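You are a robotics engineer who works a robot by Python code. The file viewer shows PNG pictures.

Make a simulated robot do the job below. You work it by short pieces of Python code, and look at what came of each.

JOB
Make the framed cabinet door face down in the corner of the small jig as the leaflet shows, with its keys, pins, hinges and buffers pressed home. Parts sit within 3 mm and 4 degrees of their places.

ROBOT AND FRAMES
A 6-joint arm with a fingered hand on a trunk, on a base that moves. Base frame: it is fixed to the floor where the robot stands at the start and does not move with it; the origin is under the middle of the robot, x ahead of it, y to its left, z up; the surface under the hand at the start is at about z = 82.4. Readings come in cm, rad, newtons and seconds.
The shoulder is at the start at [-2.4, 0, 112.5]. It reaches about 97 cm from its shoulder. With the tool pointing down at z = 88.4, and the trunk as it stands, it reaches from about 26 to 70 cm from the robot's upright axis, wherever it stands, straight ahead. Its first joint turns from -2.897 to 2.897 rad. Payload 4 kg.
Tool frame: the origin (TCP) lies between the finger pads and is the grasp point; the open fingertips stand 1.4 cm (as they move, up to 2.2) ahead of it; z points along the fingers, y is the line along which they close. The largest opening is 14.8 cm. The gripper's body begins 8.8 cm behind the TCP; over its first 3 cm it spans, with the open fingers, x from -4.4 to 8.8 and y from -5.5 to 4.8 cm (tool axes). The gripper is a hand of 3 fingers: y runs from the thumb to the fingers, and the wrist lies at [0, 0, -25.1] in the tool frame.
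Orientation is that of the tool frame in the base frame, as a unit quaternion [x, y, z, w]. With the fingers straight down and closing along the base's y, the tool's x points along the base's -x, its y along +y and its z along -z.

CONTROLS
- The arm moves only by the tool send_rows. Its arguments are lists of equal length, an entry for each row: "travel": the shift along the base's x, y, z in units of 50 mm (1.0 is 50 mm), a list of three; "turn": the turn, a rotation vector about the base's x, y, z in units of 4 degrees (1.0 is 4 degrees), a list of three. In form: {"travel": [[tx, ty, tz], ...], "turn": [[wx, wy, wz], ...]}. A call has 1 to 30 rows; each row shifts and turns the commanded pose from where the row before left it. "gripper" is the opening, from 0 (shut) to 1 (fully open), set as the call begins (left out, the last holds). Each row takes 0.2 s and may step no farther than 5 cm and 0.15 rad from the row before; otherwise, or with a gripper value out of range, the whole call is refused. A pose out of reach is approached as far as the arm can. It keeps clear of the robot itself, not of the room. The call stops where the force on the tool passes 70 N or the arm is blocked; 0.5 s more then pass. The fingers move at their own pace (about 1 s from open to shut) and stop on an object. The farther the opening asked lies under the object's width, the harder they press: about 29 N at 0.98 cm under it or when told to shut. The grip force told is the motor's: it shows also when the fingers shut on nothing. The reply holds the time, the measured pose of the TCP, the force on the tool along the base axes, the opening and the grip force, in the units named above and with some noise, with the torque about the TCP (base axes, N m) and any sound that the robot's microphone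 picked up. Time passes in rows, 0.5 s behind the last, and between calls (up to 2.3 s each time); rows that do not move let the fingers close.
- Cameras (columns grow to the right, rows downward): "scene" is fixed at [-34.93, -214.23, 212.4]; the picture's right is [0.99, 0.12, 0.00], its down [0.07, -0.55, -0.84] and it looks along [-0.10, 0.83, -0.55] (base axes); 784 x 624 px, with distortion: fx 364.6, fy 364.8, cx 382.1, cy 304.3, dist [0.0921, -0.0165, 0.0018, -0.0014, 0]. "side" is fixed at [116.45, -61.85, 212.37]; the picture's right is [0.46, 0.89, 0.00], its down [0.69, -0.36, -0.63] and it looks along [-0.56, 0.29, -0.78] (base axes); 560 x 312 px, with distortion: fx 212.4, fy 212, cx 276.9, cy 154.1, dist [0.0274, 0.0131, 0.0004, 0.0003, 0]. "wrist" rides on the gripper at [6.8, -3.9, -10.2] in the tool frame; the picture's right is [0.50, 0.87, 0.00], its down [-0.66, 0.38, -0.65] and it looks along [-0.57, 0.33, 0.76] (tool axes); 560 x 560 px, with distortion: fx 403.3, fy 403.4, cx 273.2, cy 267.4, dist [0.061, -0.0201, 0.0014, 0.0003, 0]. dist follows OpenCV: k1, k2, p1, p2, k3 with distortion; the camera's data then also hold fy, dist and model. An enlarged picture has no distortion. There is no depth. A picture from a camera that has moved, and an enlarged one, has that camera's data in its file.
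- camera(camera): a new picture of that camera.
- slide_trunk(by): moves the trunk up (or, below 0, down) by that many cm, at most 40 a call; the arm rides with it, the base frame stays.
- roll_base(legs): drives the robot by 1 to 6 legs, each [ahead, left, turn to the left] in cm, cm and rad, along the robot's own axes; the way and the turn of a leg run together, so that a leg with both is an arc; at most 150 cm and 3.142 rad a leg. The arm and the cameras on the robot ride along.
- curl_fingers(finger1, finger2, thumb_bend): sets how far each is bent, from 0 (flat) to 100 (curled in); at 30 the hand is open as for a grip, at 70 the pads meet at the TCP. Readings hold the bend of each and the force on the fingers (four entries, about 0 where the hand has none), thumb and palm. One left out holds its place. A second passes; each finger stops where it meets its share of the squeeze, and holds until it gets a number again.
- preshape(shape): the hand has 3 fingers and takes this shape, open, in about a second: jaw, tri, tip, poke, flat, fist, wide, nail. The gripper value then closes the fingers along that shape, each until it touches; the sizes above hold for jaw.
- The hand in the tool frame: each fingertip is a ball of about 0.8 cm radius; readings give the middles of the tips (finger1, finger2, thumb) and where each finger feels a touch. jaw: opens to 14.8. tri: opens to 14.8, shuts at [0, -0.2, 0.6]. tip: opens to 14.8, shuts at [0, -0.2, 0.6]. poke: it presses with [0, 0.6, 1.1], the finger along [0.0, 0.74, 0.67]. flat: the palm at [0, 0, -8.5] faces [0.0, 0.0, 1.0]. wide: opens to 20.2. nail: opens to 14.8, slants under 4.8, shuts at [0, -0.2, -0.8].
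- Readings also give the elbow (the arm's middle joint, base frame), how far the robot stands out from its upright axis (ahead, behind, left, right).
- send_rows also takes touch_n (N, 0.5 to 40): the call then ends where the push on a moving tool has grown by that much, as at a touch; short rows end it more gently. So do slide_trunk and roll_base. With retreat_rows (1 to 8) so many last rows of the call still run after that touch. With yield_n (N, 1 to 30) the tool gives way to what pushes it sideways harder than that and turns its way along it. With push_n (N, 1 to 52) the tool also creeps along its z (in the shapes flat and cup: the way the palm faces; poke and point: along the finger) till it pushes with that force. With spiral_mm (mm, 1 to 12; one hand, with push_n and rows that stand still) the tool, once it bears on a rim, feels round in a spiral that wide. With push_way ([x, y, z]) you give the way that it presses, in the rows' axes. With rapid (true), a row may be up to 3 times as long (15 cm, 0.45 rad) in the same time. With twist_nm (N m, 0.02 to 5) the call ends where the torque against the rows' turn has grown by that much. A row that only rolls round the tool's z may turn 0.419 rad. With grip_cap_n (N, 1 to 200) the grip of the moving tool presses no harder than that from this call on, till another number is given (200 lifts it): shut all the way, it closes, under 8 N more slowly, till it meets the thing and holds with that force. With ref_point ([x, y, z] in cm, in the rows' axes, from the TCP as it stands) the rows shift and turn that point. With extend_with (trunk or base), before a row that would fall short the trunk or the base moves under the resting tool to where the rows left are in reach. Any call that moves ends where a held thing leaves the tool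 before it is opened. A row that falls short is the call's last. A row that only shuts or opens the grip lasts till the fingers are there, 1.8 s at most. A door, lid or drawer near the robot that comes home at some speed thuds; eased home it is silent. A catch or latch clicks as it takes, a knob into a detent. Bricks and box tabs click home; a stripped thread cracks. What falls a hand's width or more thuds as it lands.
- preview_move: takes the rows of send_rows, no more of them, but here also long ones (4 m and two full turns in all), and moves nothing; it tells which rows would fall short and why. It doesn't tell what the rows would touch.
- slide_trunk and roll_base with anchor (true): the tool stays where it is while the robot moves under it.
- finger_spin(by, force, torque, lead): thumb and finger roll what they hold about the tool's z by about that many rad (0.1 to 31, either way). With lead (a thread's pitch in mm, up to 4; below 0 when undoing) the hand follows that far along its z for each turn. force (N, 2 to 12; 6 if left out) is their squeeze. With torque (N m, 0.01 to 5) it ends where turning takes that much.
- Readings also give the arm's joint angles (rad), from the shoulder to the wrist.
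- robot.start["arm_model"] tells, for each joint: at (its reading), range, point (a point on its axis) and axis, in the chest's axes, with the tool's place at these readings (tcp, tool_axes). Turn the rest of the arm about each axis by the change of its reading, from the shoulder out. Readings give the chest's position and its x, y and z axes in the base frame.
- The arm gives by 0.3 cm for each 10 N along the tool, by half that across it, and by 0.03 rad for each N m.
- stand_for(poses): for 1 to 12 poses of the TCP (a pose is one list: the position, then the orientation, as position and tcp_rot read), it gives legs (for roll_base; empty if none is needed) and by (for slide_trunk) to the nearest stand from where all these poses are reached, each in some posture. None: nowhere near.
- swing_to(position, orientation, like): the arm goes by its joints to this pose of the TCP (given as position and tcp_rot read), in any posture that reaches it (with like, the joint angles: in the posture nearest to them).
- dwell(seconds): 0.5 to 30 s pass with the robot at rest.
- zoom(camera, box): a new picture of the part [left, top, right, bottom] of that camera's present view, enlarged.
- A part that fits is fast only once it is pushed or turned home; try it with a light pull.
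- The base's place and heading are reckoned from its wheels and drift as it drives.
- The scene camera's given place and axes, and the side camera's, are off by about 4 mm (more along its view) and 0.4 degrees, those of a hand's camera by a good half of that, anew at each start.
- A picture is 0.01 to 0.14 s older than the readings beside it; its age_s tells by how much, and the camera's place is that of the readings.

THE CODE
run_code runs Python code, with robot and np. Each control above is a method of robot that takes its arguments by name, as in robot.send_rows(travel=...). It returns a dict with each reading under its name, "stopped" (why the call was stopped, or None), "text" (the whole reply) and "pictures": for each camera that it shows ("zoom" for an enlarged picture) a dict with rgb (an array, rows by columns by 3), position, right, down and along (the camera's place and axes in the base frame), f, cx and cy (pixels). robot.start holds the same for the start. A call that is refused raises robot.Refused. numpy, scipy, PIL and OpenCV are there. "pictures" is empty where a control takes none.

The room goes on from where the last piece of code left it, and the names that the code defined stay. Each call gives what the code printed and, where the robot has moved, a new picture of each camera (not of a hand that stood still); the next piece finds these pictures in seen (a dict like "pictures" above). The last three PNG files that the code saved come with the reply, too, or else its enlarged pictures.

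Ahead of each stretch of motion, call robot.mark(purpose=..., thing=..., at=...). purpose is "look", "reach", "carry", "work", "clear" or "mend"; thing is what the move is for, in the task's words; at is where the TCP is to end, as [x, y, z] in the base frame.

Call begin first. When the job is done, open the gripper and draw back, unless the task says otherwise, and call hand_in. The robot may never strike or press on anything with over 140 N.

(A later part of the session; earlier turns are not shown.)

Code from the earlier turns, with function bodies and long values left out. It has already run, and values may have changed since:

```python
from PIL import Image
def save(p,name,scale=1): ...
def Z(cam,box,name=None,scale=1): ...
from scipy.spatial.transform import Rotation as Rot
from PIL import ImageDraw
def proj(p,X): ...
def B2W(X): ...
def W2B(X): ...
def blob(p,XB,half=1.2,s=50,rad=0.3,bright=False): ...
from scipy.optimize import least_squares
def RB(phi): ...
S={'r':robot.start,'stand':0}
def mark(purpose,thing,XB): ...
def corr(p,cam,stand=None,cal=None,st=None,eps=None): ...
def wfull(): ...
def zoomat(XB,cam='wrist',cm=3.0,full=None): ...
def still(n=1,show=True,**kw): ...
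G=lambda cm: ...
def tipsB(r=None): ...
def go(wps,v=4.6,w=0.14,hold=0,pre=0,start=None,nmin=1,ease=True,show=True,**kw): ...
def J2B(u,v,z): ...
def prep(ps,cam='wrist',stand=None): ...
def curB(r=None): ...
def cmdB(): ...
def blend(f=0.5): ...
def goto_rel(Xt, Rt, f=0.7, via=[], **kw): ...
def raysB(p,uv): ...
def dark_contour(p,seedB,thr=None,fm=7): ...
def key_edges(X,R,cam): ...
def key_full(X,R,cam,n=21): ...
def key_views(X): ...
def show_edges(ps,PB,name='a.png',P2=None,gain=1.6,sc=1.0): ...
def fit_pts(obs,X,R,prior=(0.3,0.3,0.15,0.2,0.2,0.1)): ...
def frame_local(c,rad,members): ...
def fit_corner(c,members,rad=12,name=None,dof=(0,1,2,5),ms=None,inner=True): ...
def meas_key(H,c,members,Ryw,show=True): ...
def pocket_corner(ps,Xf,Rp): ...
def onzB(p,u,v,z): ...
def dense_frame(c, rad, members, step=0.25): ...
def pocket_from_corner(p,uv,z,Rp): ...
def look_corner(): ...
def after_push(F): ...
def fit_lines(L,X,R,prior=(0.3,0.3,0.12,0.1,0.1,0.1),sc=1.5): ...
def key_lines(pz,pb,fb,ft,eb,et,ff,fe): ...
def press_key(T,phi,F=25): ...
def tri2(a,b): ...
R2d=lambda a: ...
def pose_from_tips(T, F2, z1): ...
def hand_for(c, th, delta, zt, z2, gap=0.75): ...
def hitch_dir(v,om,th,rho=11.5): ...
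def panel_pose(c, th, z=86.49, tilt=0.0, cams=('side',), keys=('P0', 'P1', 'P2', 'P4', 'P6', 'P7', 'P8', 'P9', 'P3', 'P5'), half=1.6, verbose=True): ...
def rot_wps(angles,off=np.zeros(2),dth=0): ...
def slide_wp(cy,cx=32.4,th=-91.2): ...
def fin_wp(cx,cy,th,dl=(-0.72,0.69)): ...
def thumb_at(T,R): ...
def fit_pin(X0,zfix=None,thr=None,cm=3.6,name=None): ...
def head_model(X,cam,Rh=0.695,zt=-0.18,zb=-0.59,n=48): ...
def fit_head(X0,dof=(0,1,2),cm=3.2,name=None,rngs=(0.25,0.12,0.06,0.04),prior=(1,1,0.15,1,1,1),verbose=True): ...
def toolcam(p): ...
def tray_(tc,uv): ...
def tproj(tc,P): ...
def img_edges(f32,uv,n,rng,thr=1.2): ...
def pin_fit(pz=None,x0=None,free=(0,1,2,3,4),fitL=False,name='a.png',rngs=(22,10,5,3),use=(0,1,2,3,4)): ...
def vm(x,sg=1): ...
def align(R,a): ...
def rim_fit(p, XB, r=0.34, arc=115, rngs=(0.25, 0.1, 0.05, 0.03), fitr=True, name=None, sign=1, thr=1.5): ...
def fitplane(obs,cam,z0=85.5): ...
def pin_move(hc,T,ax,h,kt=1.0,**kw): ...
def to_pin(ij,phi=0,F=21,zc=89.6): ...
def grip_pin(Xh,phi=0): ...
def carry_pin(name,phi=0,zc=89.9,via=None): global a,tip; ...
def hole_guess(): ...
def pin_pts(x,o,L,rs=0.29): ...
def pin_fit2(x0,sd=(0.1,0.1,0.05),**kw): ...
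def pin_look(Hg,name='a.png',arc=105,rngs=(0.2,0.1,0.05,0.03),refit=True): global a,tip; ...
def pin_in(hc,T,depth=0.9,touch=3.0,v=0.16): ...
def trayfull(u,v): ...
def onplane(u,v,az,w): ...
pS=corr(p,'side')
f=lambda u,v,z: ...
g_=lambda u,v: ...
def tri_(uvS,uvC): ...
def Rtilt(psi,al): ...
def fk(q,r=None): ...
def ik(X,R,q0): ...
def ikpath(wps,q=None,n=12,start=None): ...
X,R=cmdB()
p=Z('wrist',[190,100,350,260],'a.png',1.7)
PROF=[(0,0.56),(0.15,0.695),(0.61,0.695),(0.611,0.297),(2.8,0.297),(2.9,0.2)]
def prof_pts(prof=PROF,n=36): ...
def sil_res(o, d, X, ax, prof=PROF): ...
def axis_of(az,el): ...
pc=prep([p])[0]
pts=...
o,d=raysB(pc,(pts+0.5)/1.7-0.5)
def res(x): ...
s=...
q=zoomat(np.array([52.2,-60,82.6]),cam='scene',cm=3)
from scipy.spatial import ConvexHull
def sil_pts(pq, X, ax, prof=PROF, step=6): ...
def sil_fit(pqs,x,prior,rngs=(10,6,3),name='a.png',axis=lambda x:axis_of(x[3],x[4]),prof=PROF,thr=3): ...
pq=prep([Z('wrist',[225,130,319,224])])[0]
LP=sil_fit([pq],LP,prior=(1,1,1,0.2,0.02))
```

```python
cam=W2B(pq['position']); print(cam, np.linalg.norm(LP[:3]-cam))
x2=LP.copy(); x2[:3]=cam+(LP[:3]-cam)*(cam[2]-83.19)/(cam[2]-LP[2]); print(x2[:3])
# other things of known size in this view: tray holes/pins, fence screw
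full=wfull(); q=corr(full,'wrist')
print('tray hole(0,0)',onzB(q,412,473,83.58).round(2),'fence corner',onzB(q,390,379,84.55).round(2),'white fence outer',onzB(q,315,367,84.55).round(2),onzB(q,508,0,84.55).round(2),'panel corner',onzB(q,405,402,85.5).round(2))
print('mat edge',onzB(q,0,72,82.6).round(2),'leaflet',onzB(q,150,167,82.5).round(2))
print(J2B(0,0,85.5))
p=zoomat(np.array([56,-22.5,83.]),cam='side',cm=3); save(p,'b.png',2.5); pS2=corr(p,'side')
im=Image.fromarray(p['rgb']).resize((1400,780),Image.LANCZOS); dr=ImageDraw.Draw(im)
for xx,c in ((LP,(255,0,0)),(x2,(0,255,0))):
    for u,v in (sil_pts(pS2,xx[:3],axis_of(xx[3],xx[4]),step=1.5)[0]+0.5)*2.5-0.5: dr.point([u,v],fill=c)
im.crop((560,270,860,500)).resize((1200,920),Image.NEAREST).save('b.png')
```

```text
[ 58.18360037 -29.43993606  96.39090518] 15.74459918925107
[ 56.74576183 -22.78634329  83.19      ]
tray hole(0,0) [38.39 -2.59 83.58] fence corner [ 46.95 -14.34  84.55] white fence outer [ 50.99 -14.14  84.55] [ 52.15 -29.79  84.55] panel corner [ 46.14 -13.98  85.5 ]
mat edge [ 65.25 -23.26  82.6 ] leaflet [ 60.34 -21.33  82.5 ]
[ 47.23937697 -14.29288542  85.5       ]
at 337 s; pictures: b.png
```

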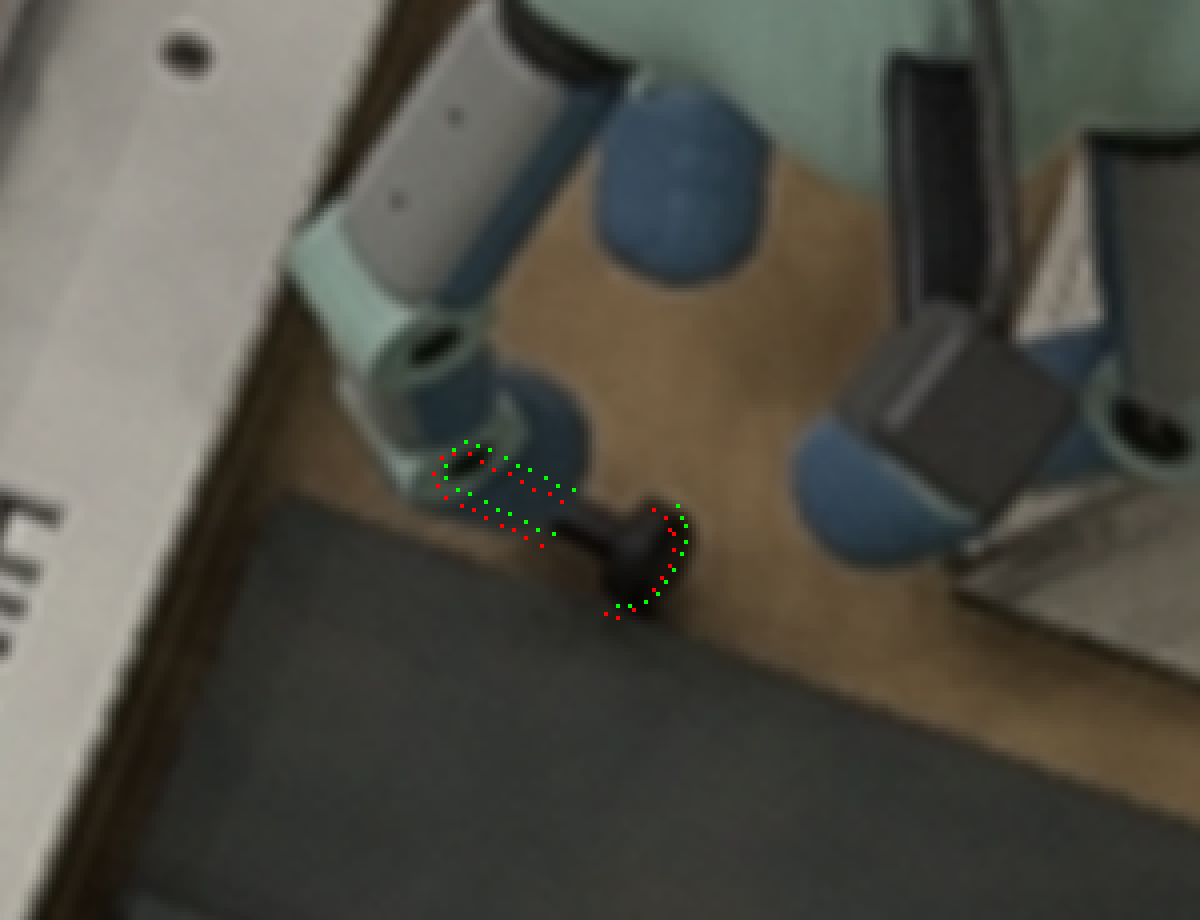

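```python
f=lambda u,v,z: onzB(pS,(u+0.5)/2.5-0.5,(v+0.5)/2.5-0.5,z).round(2)
print('side: white screw',f(629,283,84.55),'black screw',f(638,172,84.55),'white corner',f(697,227,84.55))
for uv,z in (((400,310),84.55),((362,402),84.55)):
    pz_=Z('wrist',[uv[0]-47,uv[1]-47,uv[0]+47,uv[1]+47]); qq=corr(pz_,'wrist'); P=onzB(q,*uv,z); b=blob(qq,P,half=0.9,rad=0.2,bright=(uv[0]==362)); print('wrist',P.round(2),b)
p=Z('wrist',[290,440,470,560],'a.png',2)
p=Z('wrist',[225,130,319,224]); g=p['rgb'].astype(float); save(np.clip((g/255)**0.6*420,0,255).astype(np.uint8)[100:400,90:390],'b.png',4)
```

```text
side: white screw [ 49.27 -18.94  84.55] black screw [ 47.57 -11.93  84.55] white corner [ 51.31 -14.06  84.55]
wrist [ 49.05 -19.07  84.55] (array([ 49.08511664, -19.05373188,  84.55      ]), np.float64(0.5987207199932331), np.float64(43.66666666666667))
wrist [ 47.34 -11.92  84.55] (array([ 47.19490105, -12.16793283,  84.55      ]), np.float64(0.397538337548287), np.float64(-1.9166666666666856))
at 337 s; pictures: a.png, b.png
```

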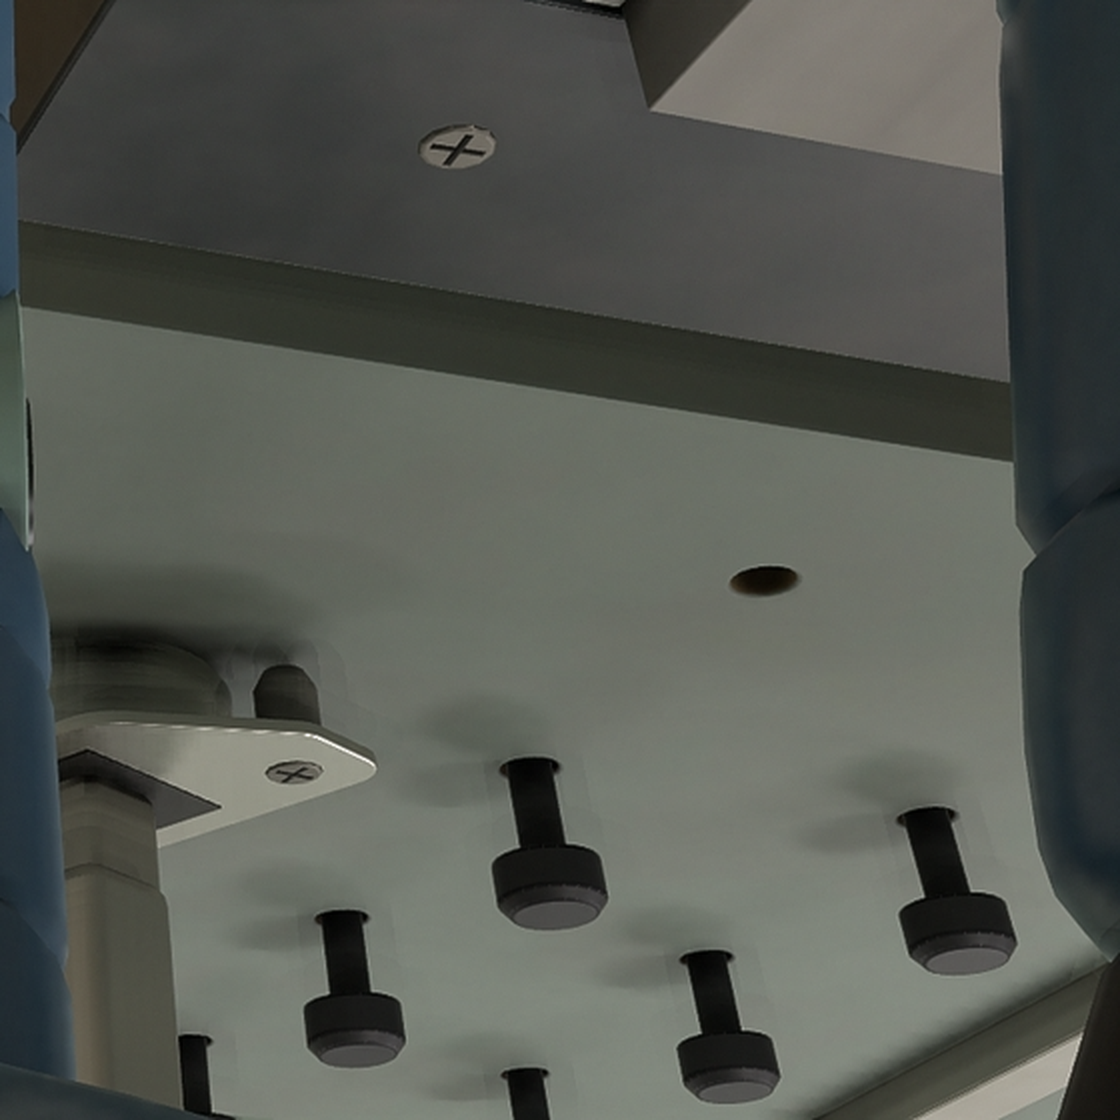

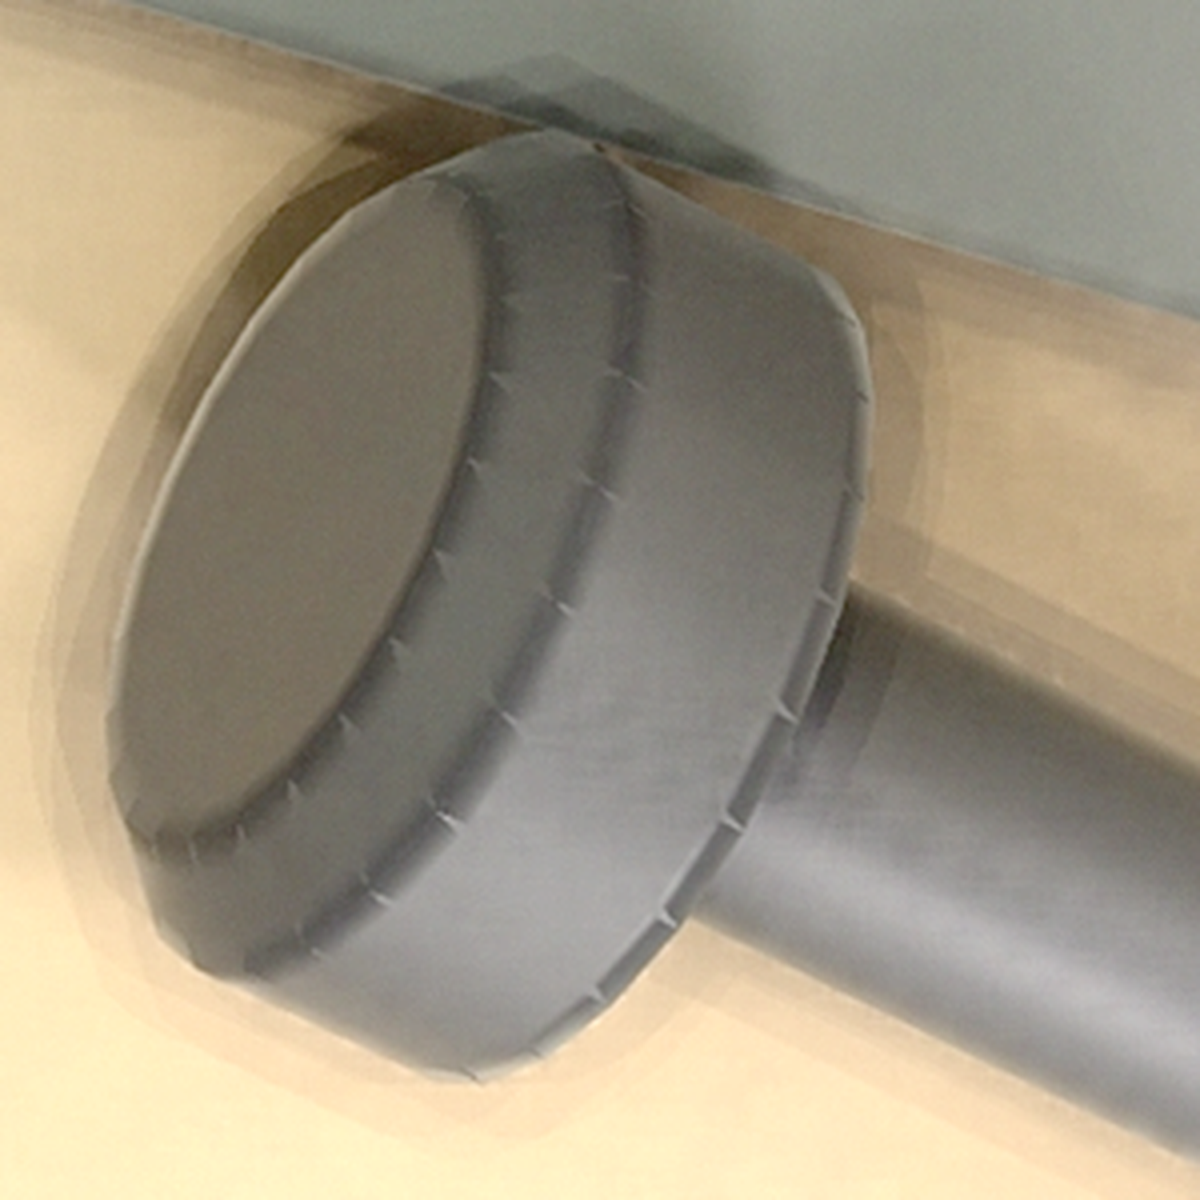

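```python
LP[:3]=cam+(LP[:3]-cam)*(cam[2]-82.8)/(cam[2]-LP[2]); LP[4]=np.radians(-10); print(LP[:3])
axp=axis_of(LP[3],LP[4]); Hc=LP[:3]+0.3*axp
az1=np.radians(164+60); Rg=Rot.from_rotvec(np.radians(4)*np.cross([np.cos(az1),np.sin(az1),0],[0,0,1])).as_matrix()@RB(164)
print('f1 dir z',(Rg@np.array([0.866,0.5,0]))[2])
ballc=np.r_[Hc[:2],82.95]; Xg=ballc-Rg@np.array([-0.03,-0.13,0.6]); print(Xg)
goto_rel(Xg+[0,0,1.0],Rg,f=0.8,v=0.9,gripper=G(2.3),hold=1)
X,R=curB(); pq=prep([Z('wrist',[220,150,314,244])])[0]
L2=sil_fit([pq],LP,prior=(1,1,0.005,0.05,0.01),rngs=(25,12,6,3)); Hc2=L2[:3]+0.3*axis_of(L2[3],L2[4]); print('head centre in tool',(R.T@(Hc2-X)).round(2))
```

```text
[ 56.70328315 -22.58977335  82.8       ]
f1 dir z 0.06975493907919418
[ 56.31715012 -22.46927146  83.55488493]
t 337.9 stop None | B [ 56.43 -22.46  84.7 ] phi 163.81 zax [-0.044 -0.044 -0.998]  err [0.04 0.01 0.11] [ 4.  -5.4 -2.5] F [ 0.3  0.1 -0.3] T [-0.02 -0.03  0.02] w 2.25 gf 0.0
   tips [[1.5, 0.86, 0.49], [-1.51, 0.92, 0.45], [-0.01, -1.86, 0.69]] ff [0.1, 0.1, 0.1, 0.0, 0.0, 0.1] bend [65.0, 65.0, 64.0] q [-0.127, 0.998, 0.0, 1.007, -0.065, 1.054, -2.697]
sil [ 56.829 -22.526  82.8  ] [163.9 -10.1] n 123 med 0.002
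head centre in tool [-0.15 -0.16  1.94]
at 338 s; pictures: scene, wrist, side, a.png
```

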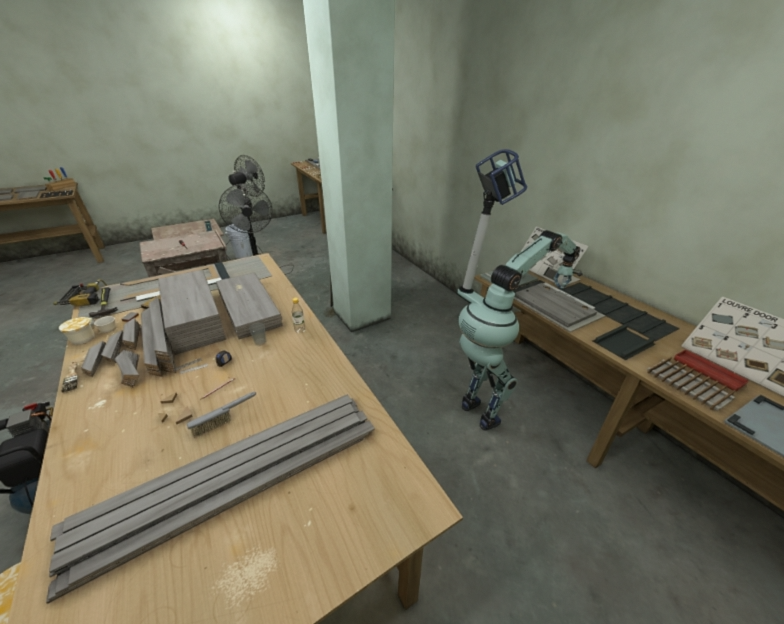

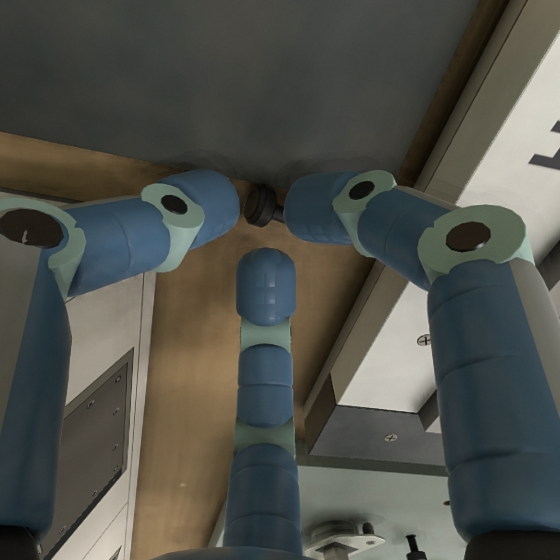

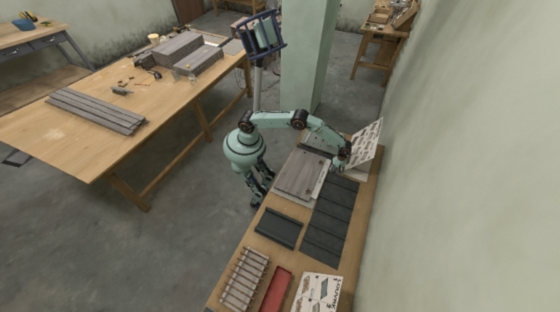

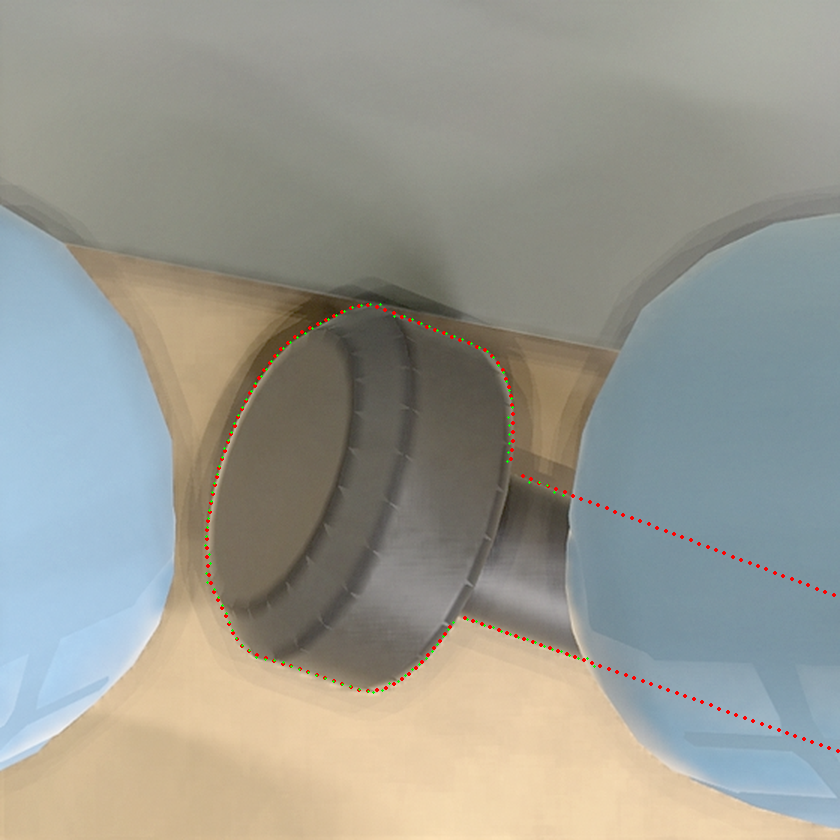

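```python
X,R=cmdB()
go([(X+[0.0,0.04,-0.8],R),(X+[0.0,0.04,-1.45],R)],v=[0.4,0.13],touch_n=2.0,ease=False)
p=Z('wrist',[205,150,335,280],'a.png',1.5)
```

```text
t 339.3 stop stopped in row 5: the force on the tool changed by as much as was asked; the commanded pose now lies on the row's line, as far along as the tool got | B [ 56.37 -22.51  83.89] phi 163.92 zax [-0.045 -0.046 -0.998]  F [ 0.  -0.6  0.2] T [-0.01  0.01  0.01] w 2.25 gf 0.1
   tips [[1.52, 1.01, 0.53], [-1.75, 1.02, 0.64], [-0.02, -2.05, 0.53]] ff [0.0, 0.0, 0.1, 0.0, 0.5, 0.0] bend [64.0, 64.0, 64.0] q [-0.127, 1.014, 0.0, 1.0, -0.065, 1.045, -2.697]
   >> touch: [-, -, [0.21, -2.1, 1.42]]
   >> stopped in row 5: the force on the tool changed by as much as was asked; the commanded pose now lies on the row's line, as far along as the tool got
at 339 s; pictures: scene, wrist, side, a.png
```

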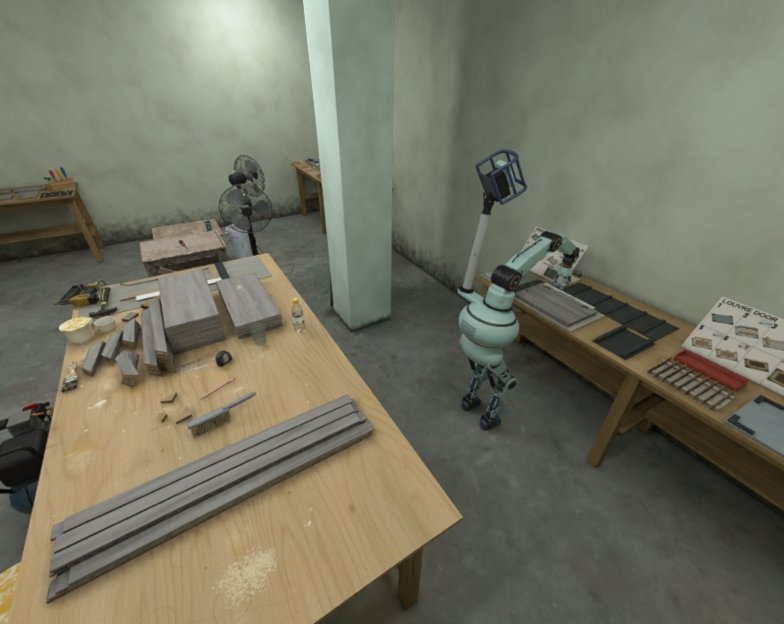

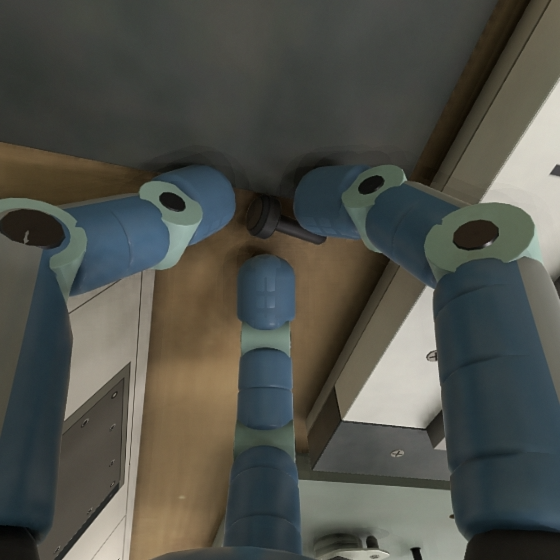

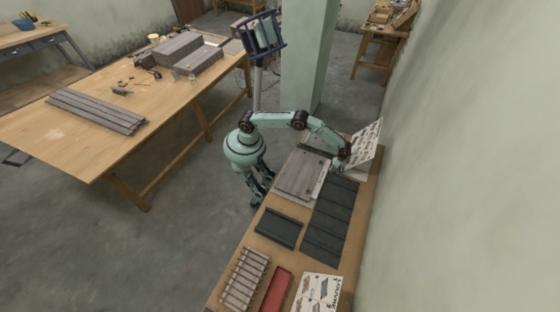

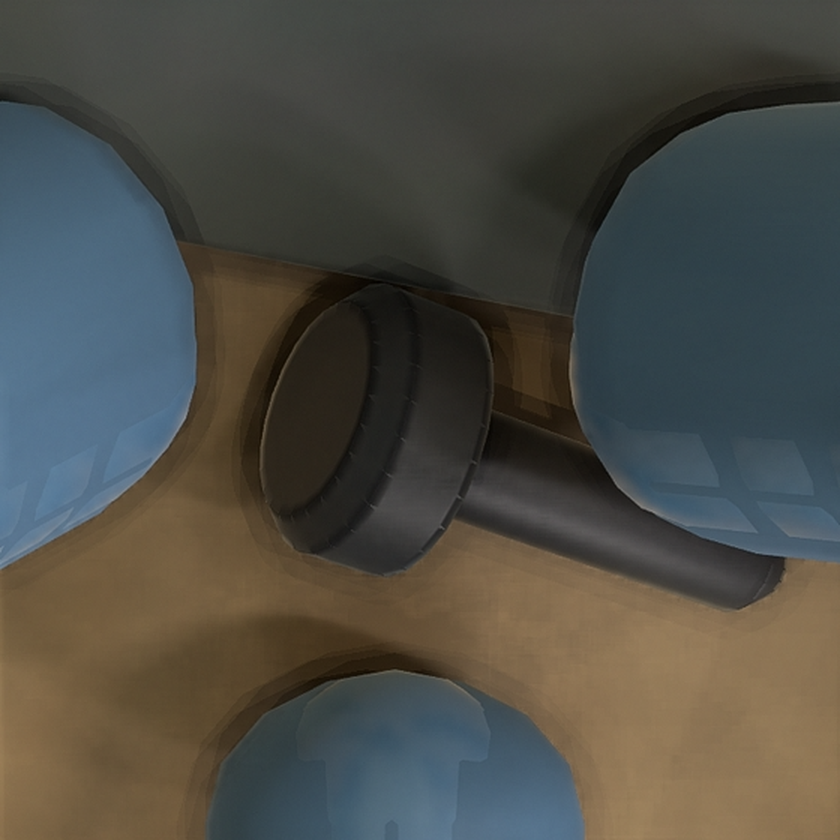

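```python
X,R=cmdB(); print(X)
go([(X+[0,0.05,0.1],RB(164)),(X+[0.1,1.35,0.1],RB(164))],v=[0.1,0.3],w=0.04,pre=1,gripper=G(1.5),grip_cap_n=3)
p=Z('wrist',[205,150,335,280],'a.png',1.5)
```

```text
[ 56.40708049 -22.48497889  83.85398305]
t 341.6 stop None | B [ 56.55 -20.93  83.89] phi 163.94 zax [-0.004 -0.007 -1.   ]  err [ 0.04  0.21 -0.06] [-7.4  3.7 -1. ] F [ 0.  -0.5  0.6] T [-0.01 -0.06  0.03] w 1.58 gf 0.1
   tips [[1.41, 0.76, 0.53], [-1.23, 0.78, 0.67], [0.03, -1.66, 0.62]] ff [0.0, 0.0, 0.1, 0.0, 0.0, 0.0] bend [66.0, 66.0, 66.0] q [-0.138, 0.986, 0.0, 1.058, -0.031, 0.97, -2.702]
at 342 s; pictures: scene, wrist, side, a.png
```

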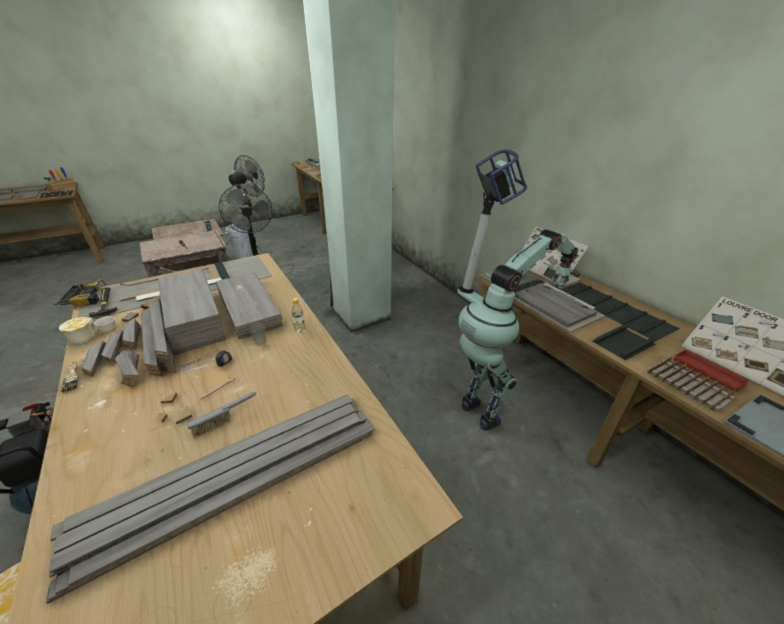

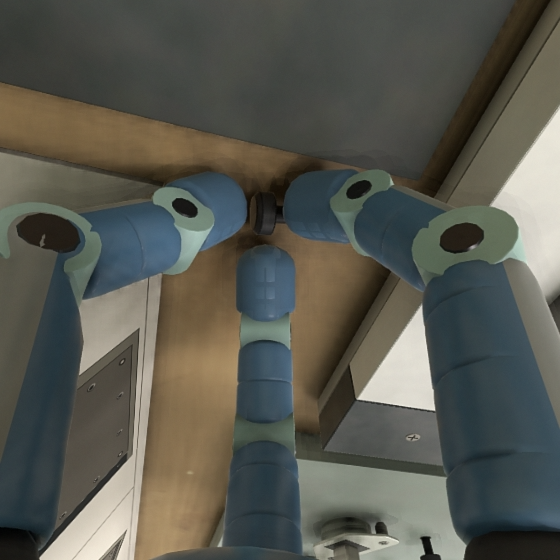

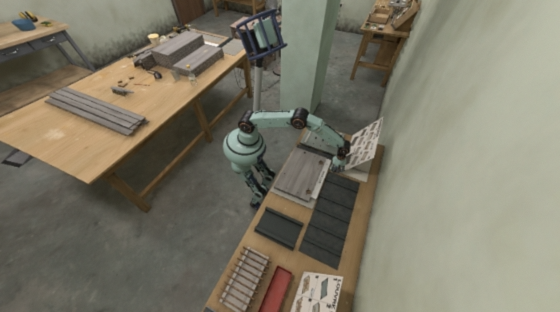

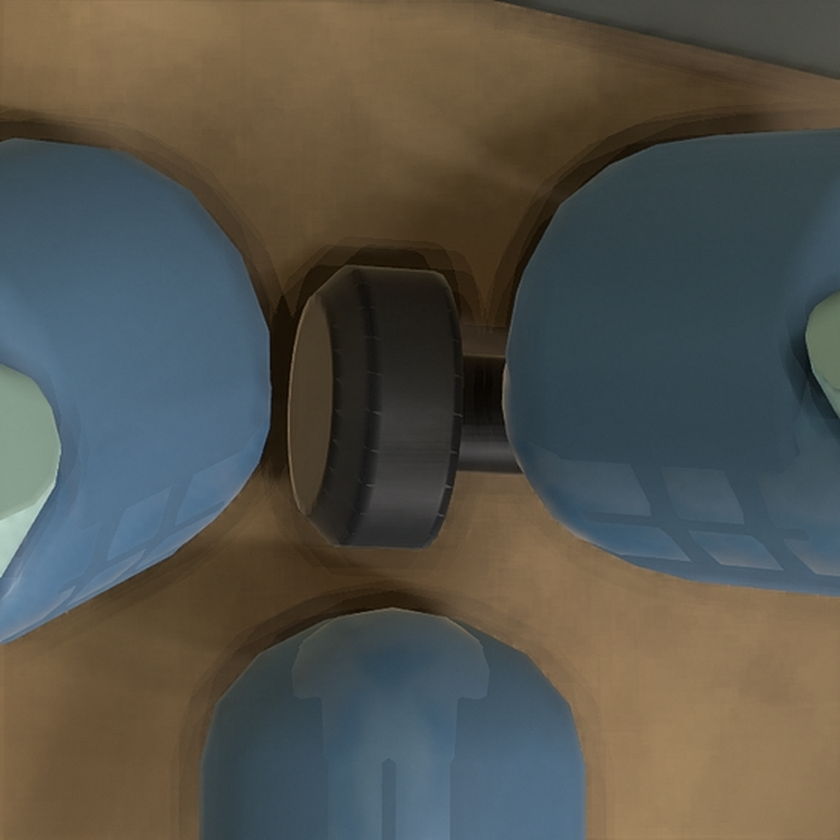

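```python
X,R=curB(); pq=prep([Z('wrist',[220,165,314,259])])[0]
P0=onzB(corr(p,'wrist'),310/1.5,410/1.5,82.8); print(P0)
L2=sil_fit([pq],np.r_[P0,np.radians(190),np.radians(-10)],prior=(1,1,0.3,0.3,0.01),rngs=(25,12,6,3)); Hc2=L2[:3]+0.3*axis_of(L2[3],L2[4]); print('head centre in tool',(R.T@(Hc2-X)).round(2),'axis',(R.T@axis_of(L2[3],L2[4])).round(2)); print(tipsB())
```

```text
[ 56.94597984 -21.00735319  82.8       ]
sil [ 56.952 -21.     82.731] [183.6 -10.2] n 115 med 0.002
head centre in tool [ 0.05 -0.13  1.21] axis [0.33 0.93 0.18]
[[ 55.42329678 -22.07730951  83.37344065]
 [ 56.13372201 -19.535886    83.21200177]
 [ 58.13022479 -21.42121562  83.26864796]]
at 342 s; pictures: a.png
```

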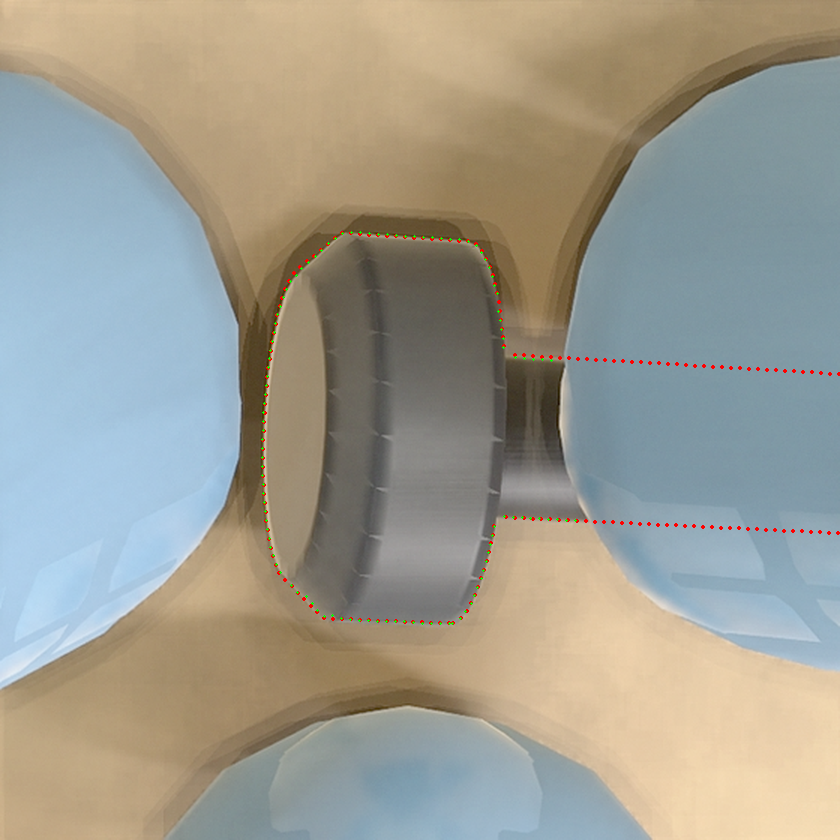

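```python
print([l for l in S['r']['text'].split('\n') if 'allow' in l])
X,R=cmdB(); Xm,_=curB(); Rn=RB(177); Xt=Hc2-Rn@np.array([-0.03,-0.13,0]); d=np.r_[(Xt-Xm)[:2],0]; print(d)
go([(X+d+[0,0,-0.15],Rn),(X+d+[0,0,-0.85],Rn)],v=[0.2,0.12],w=0.08,touch_n=2.0,ease=False)
X,R=curB(); pq=prep([Z('wrist',[220,175,314,269])])[0]
L2=sil_fit([pq],L2,prior=(1,1,0.1,0.3,0.01),rngs=(25,12,6,3)); Hc2=L2[:3]+0.3*axis_of(L2[3],L2[4]); print('head centre in tool',(R.T@(Hc2-X)).round(2),'axis',(R.T@axis_of(L2[3],L2[4])).round(2))
```

```text
["joints allow a turn about the tool's z of: [5.585, -0.175]"]
[-0.01930077 -0.11276306  0.        ]
t 343.8 stop stopped in row 8: the force on the tool changed by as much as was asked; the commanded pose now lies on the row's line, as far along as the tool got | B [ 56.52 -21.2   83.6 ] phi 177.10 zax [ 0.001 -0.002 -1.   ]  F [-1.1  0.4  1. ] T [ 0.03 -0.03 -0.03] w 1.59 gf 0.0
   tips [[1.41, 0.77, 0.49], [-1.29, 0.77, 0.68], [0.03, -1.66, 0.62]] ff [0.0, 0.6, 0.0, 0.0, 0.1, 0.0] bend [66.0, 66.0, 66.0] q [-0.133, 0.988, 0.0, 1.066, -0.023, 0.955, -2.941]
   >> touch: [-, [-1.27, 0.83, 1.46], -]
   >> stopped in row 8: the force on the tool changed by as much as was asked; the commanded pose now lies on the row's line, as far along as the tool got
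sil [ 56.947 -21.141  82.928] [184.2  -9.6] n 142 med 0.002
head centre in tool [-0.05 -0.13  0.72] axis [0.12 0.98 0.17]
at 344 s; pictures: scene, wrist, side, a.png
```

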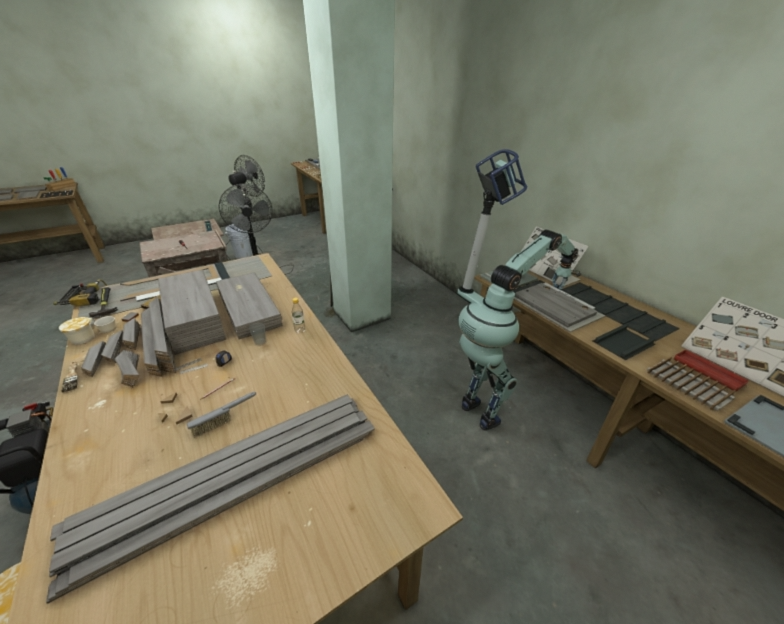

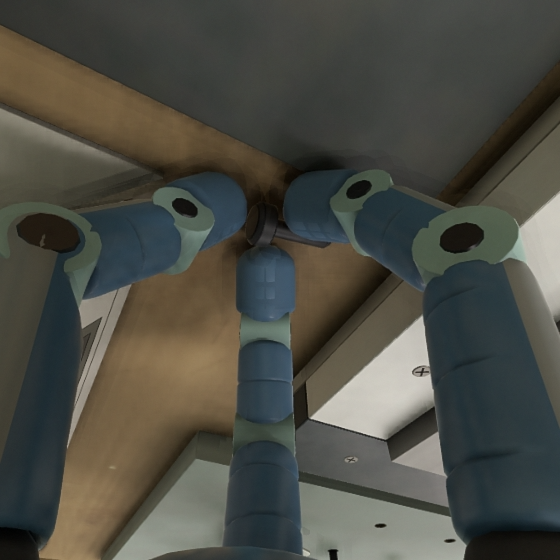

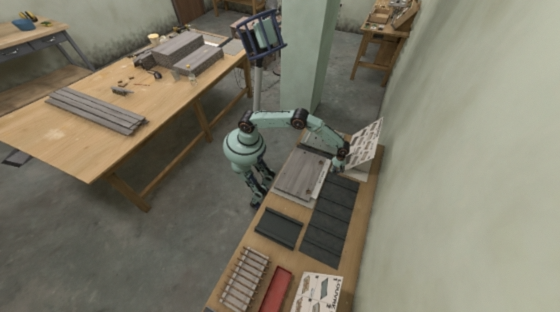

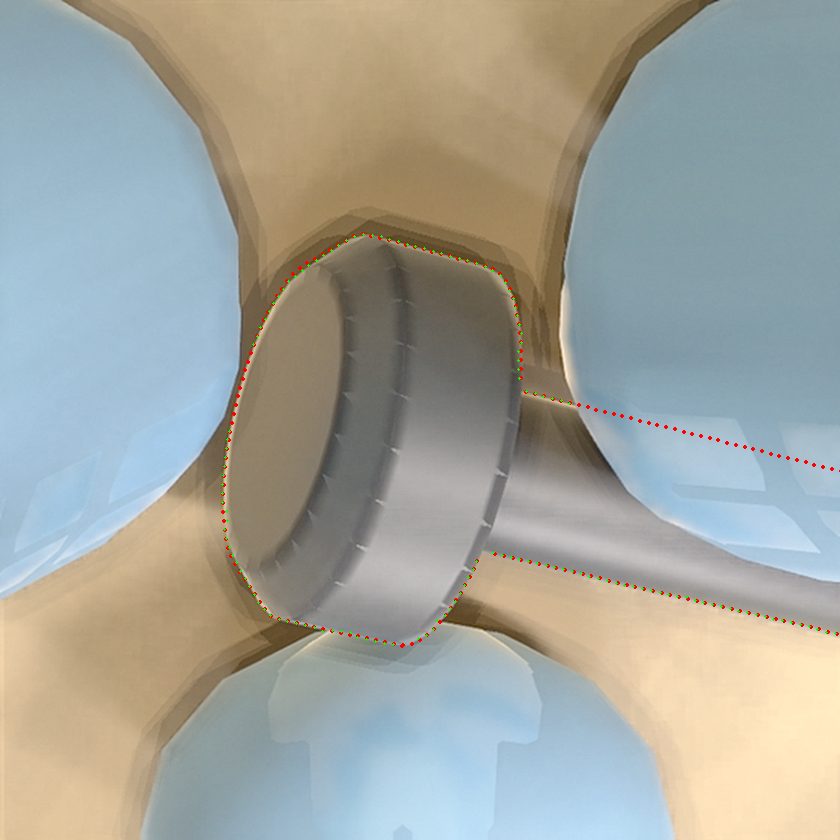

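```python
r=still(3,gripper=0,grip_cap_n=5)
X,R=curB(); pq=prep([Z('wrist',[220,175,350,305])])[0]
L2=sil_fit([pq],L2,prior=(1,1,0.05,0.3,0.05),rngs=(15,8,5,3)); Hc2=L2[:3]+0.3*axis_of(L2[3],L2[4]); print('head centre in tool',(R.T@(Hc2-X)).round(2),'axis',(R.T@axis_of(L2[3],L2[4])).round(2))
```

```text
t 344.9 stop None | B [ 56.52 -21.21  83.58] phi 177.10 zax [ 0.    -0.002 -1.   ]  err [-0.02 -0.08  0.03] [-0.3  0.1 -0. ] F [-1.3 -0.3  1.5] T [ 0.02 -0.02  0.01] w 0.76 gf 5.2
   tips [[1.01, 0.52, 0.66], [-0.9, 0.44, 0.65], [0.01, -1.2, 0.61]] ff [3.8, 4.2, 0.0, 0.0, 4.4, 0.0] bend [68.0, 69.0, 68.0] q [-0.133, 0.988, 0.0, 1.066, -0.023, 0.955, -2.941]
   >> mean force: [-0.14, 0.21, 1.2]
   >> touch: [[0.63, 0.22, 0.76], [-0.65, -0.04, 0.69], [0.04, -0.56, 0.7]]
sil [ 57.002 -21.273  82.927] [175.9 -10.9] n 34 med 0.001
head centre in tool [ 0.03 -0.19  0.71] axis [-0.02  0.98  0.19]
at 345 s; pictures: scene, wrist, side, a.png
```

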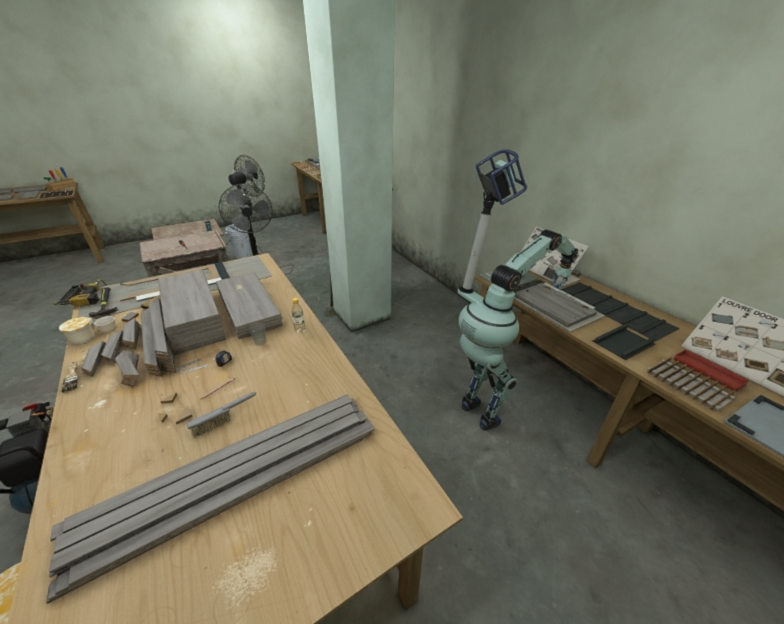

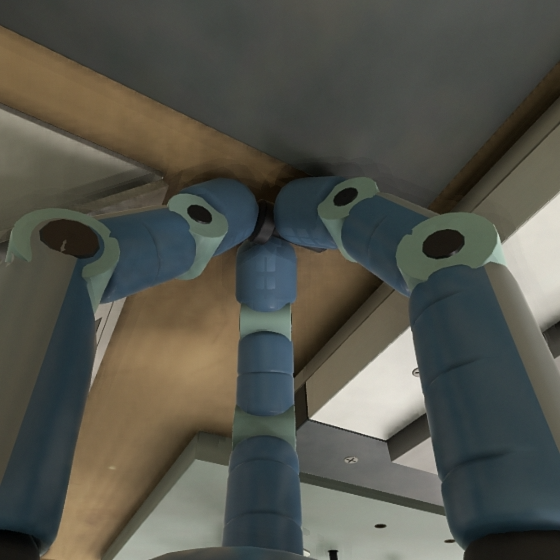

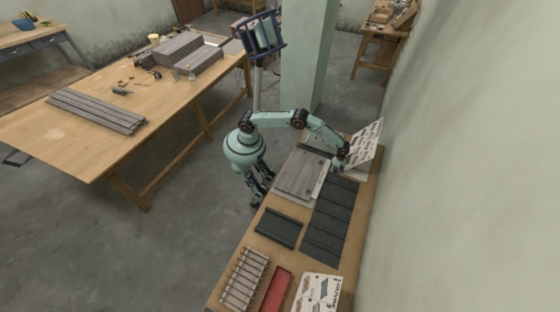

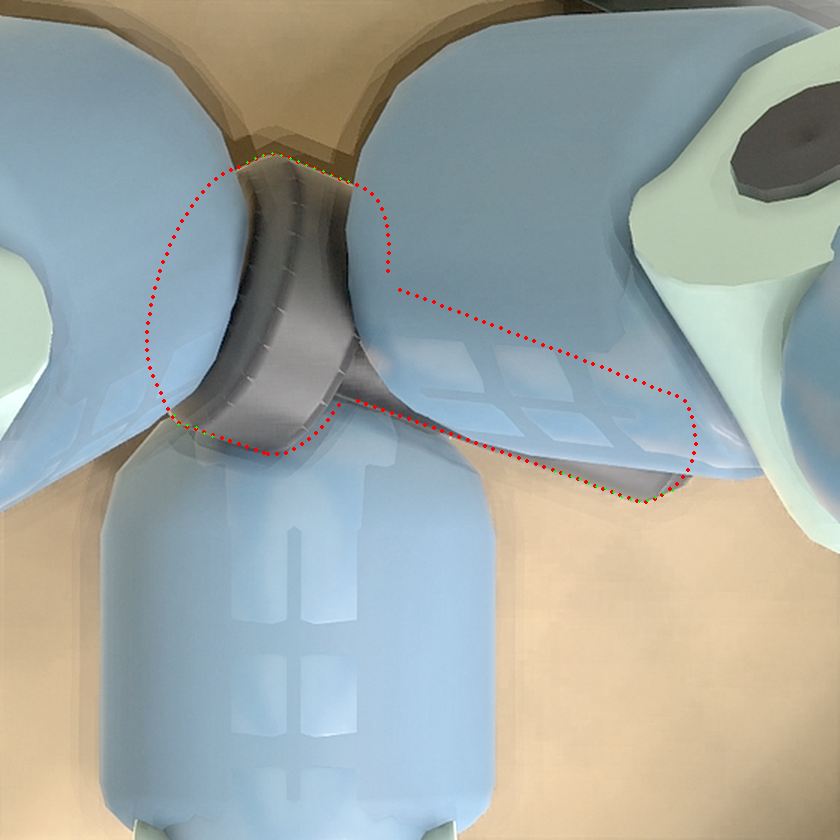

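```python
def toolpose(x): return x[:3],axis_of(x[3],x[4])
def held_fit(Ht,prior=(0.1,0.1,0.04,0.2,0.1),rngs=(12,6,3),name='a.png',box=[220,175,350,305]):
    # Ht: (head top, axis) in the tool frame
    p=Z('wrist',box); o,A,f,cx,cy=toolcam(p); pq=prep([p])[0]
    pq['position']=B2W(o); pq['right'],pq['down'],pq['along']=[B2W(v) for v in A]
    x0=np.r_[Ht[0],np.arctan2(Ht[1][1],Ht[1][0]),np.arcsin(Ht[1][2])]
    x=sil_fit([pq],x0,prior=prior,rngs=rngs,name=name,prof=PROF); H=(x[:3],axis_of(x[3],x[4])); print('tip in tool',(H[0]+2.95*H[1]).round(2)); return H
PROF[4]=(2.82,0.297); PROF[5]=(2.95,0.19)
Ht=(R.T@(L2[:3]-X),R.T@axis_of(L2[3],L2[4]))
X,R=cmdB(); go([(X+[0,0,1.2],R)],v=0.5)
Ht=held_fit(Ht)
```

```text
t 346.1 stop None | B [ 56.44 -21.11  84.7 ] phi 176.99 zax [ 0.001 -0.003 -1.   ]  err [-0.11  0.02 -0.05] [-1.  -0.3 -1.8] F [ 0.5  0.8 -0.2] T [-0.02 -0.02  0.01] w 0.75 gf 5.7
   tips [[1.01, 0.52, 0.66], [-0.9, 0.44, 0.65], [0.01, -1.2, 0.61]] ff [3.8, 3.6, 0.0, 0.0, 4.4, 0.0] bend [68.0, 69.0, 68.0] q [-0.133, 0.965, 0.0, 1.079, -0.023, 0.967, -2.941]
   >> touch: [[0.66, 0.21, 0.69], [-0.51, 0.06, 0.7], [-0.02, -0.58, 0.7]]
sil [ 0.026 -0.453  0.672] [91.3 12.7] n 34 med 0.002
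tip in tool [-0.04  2.42  1.32]
at 346 s; pictures: scene, wrist, side, a.png
```

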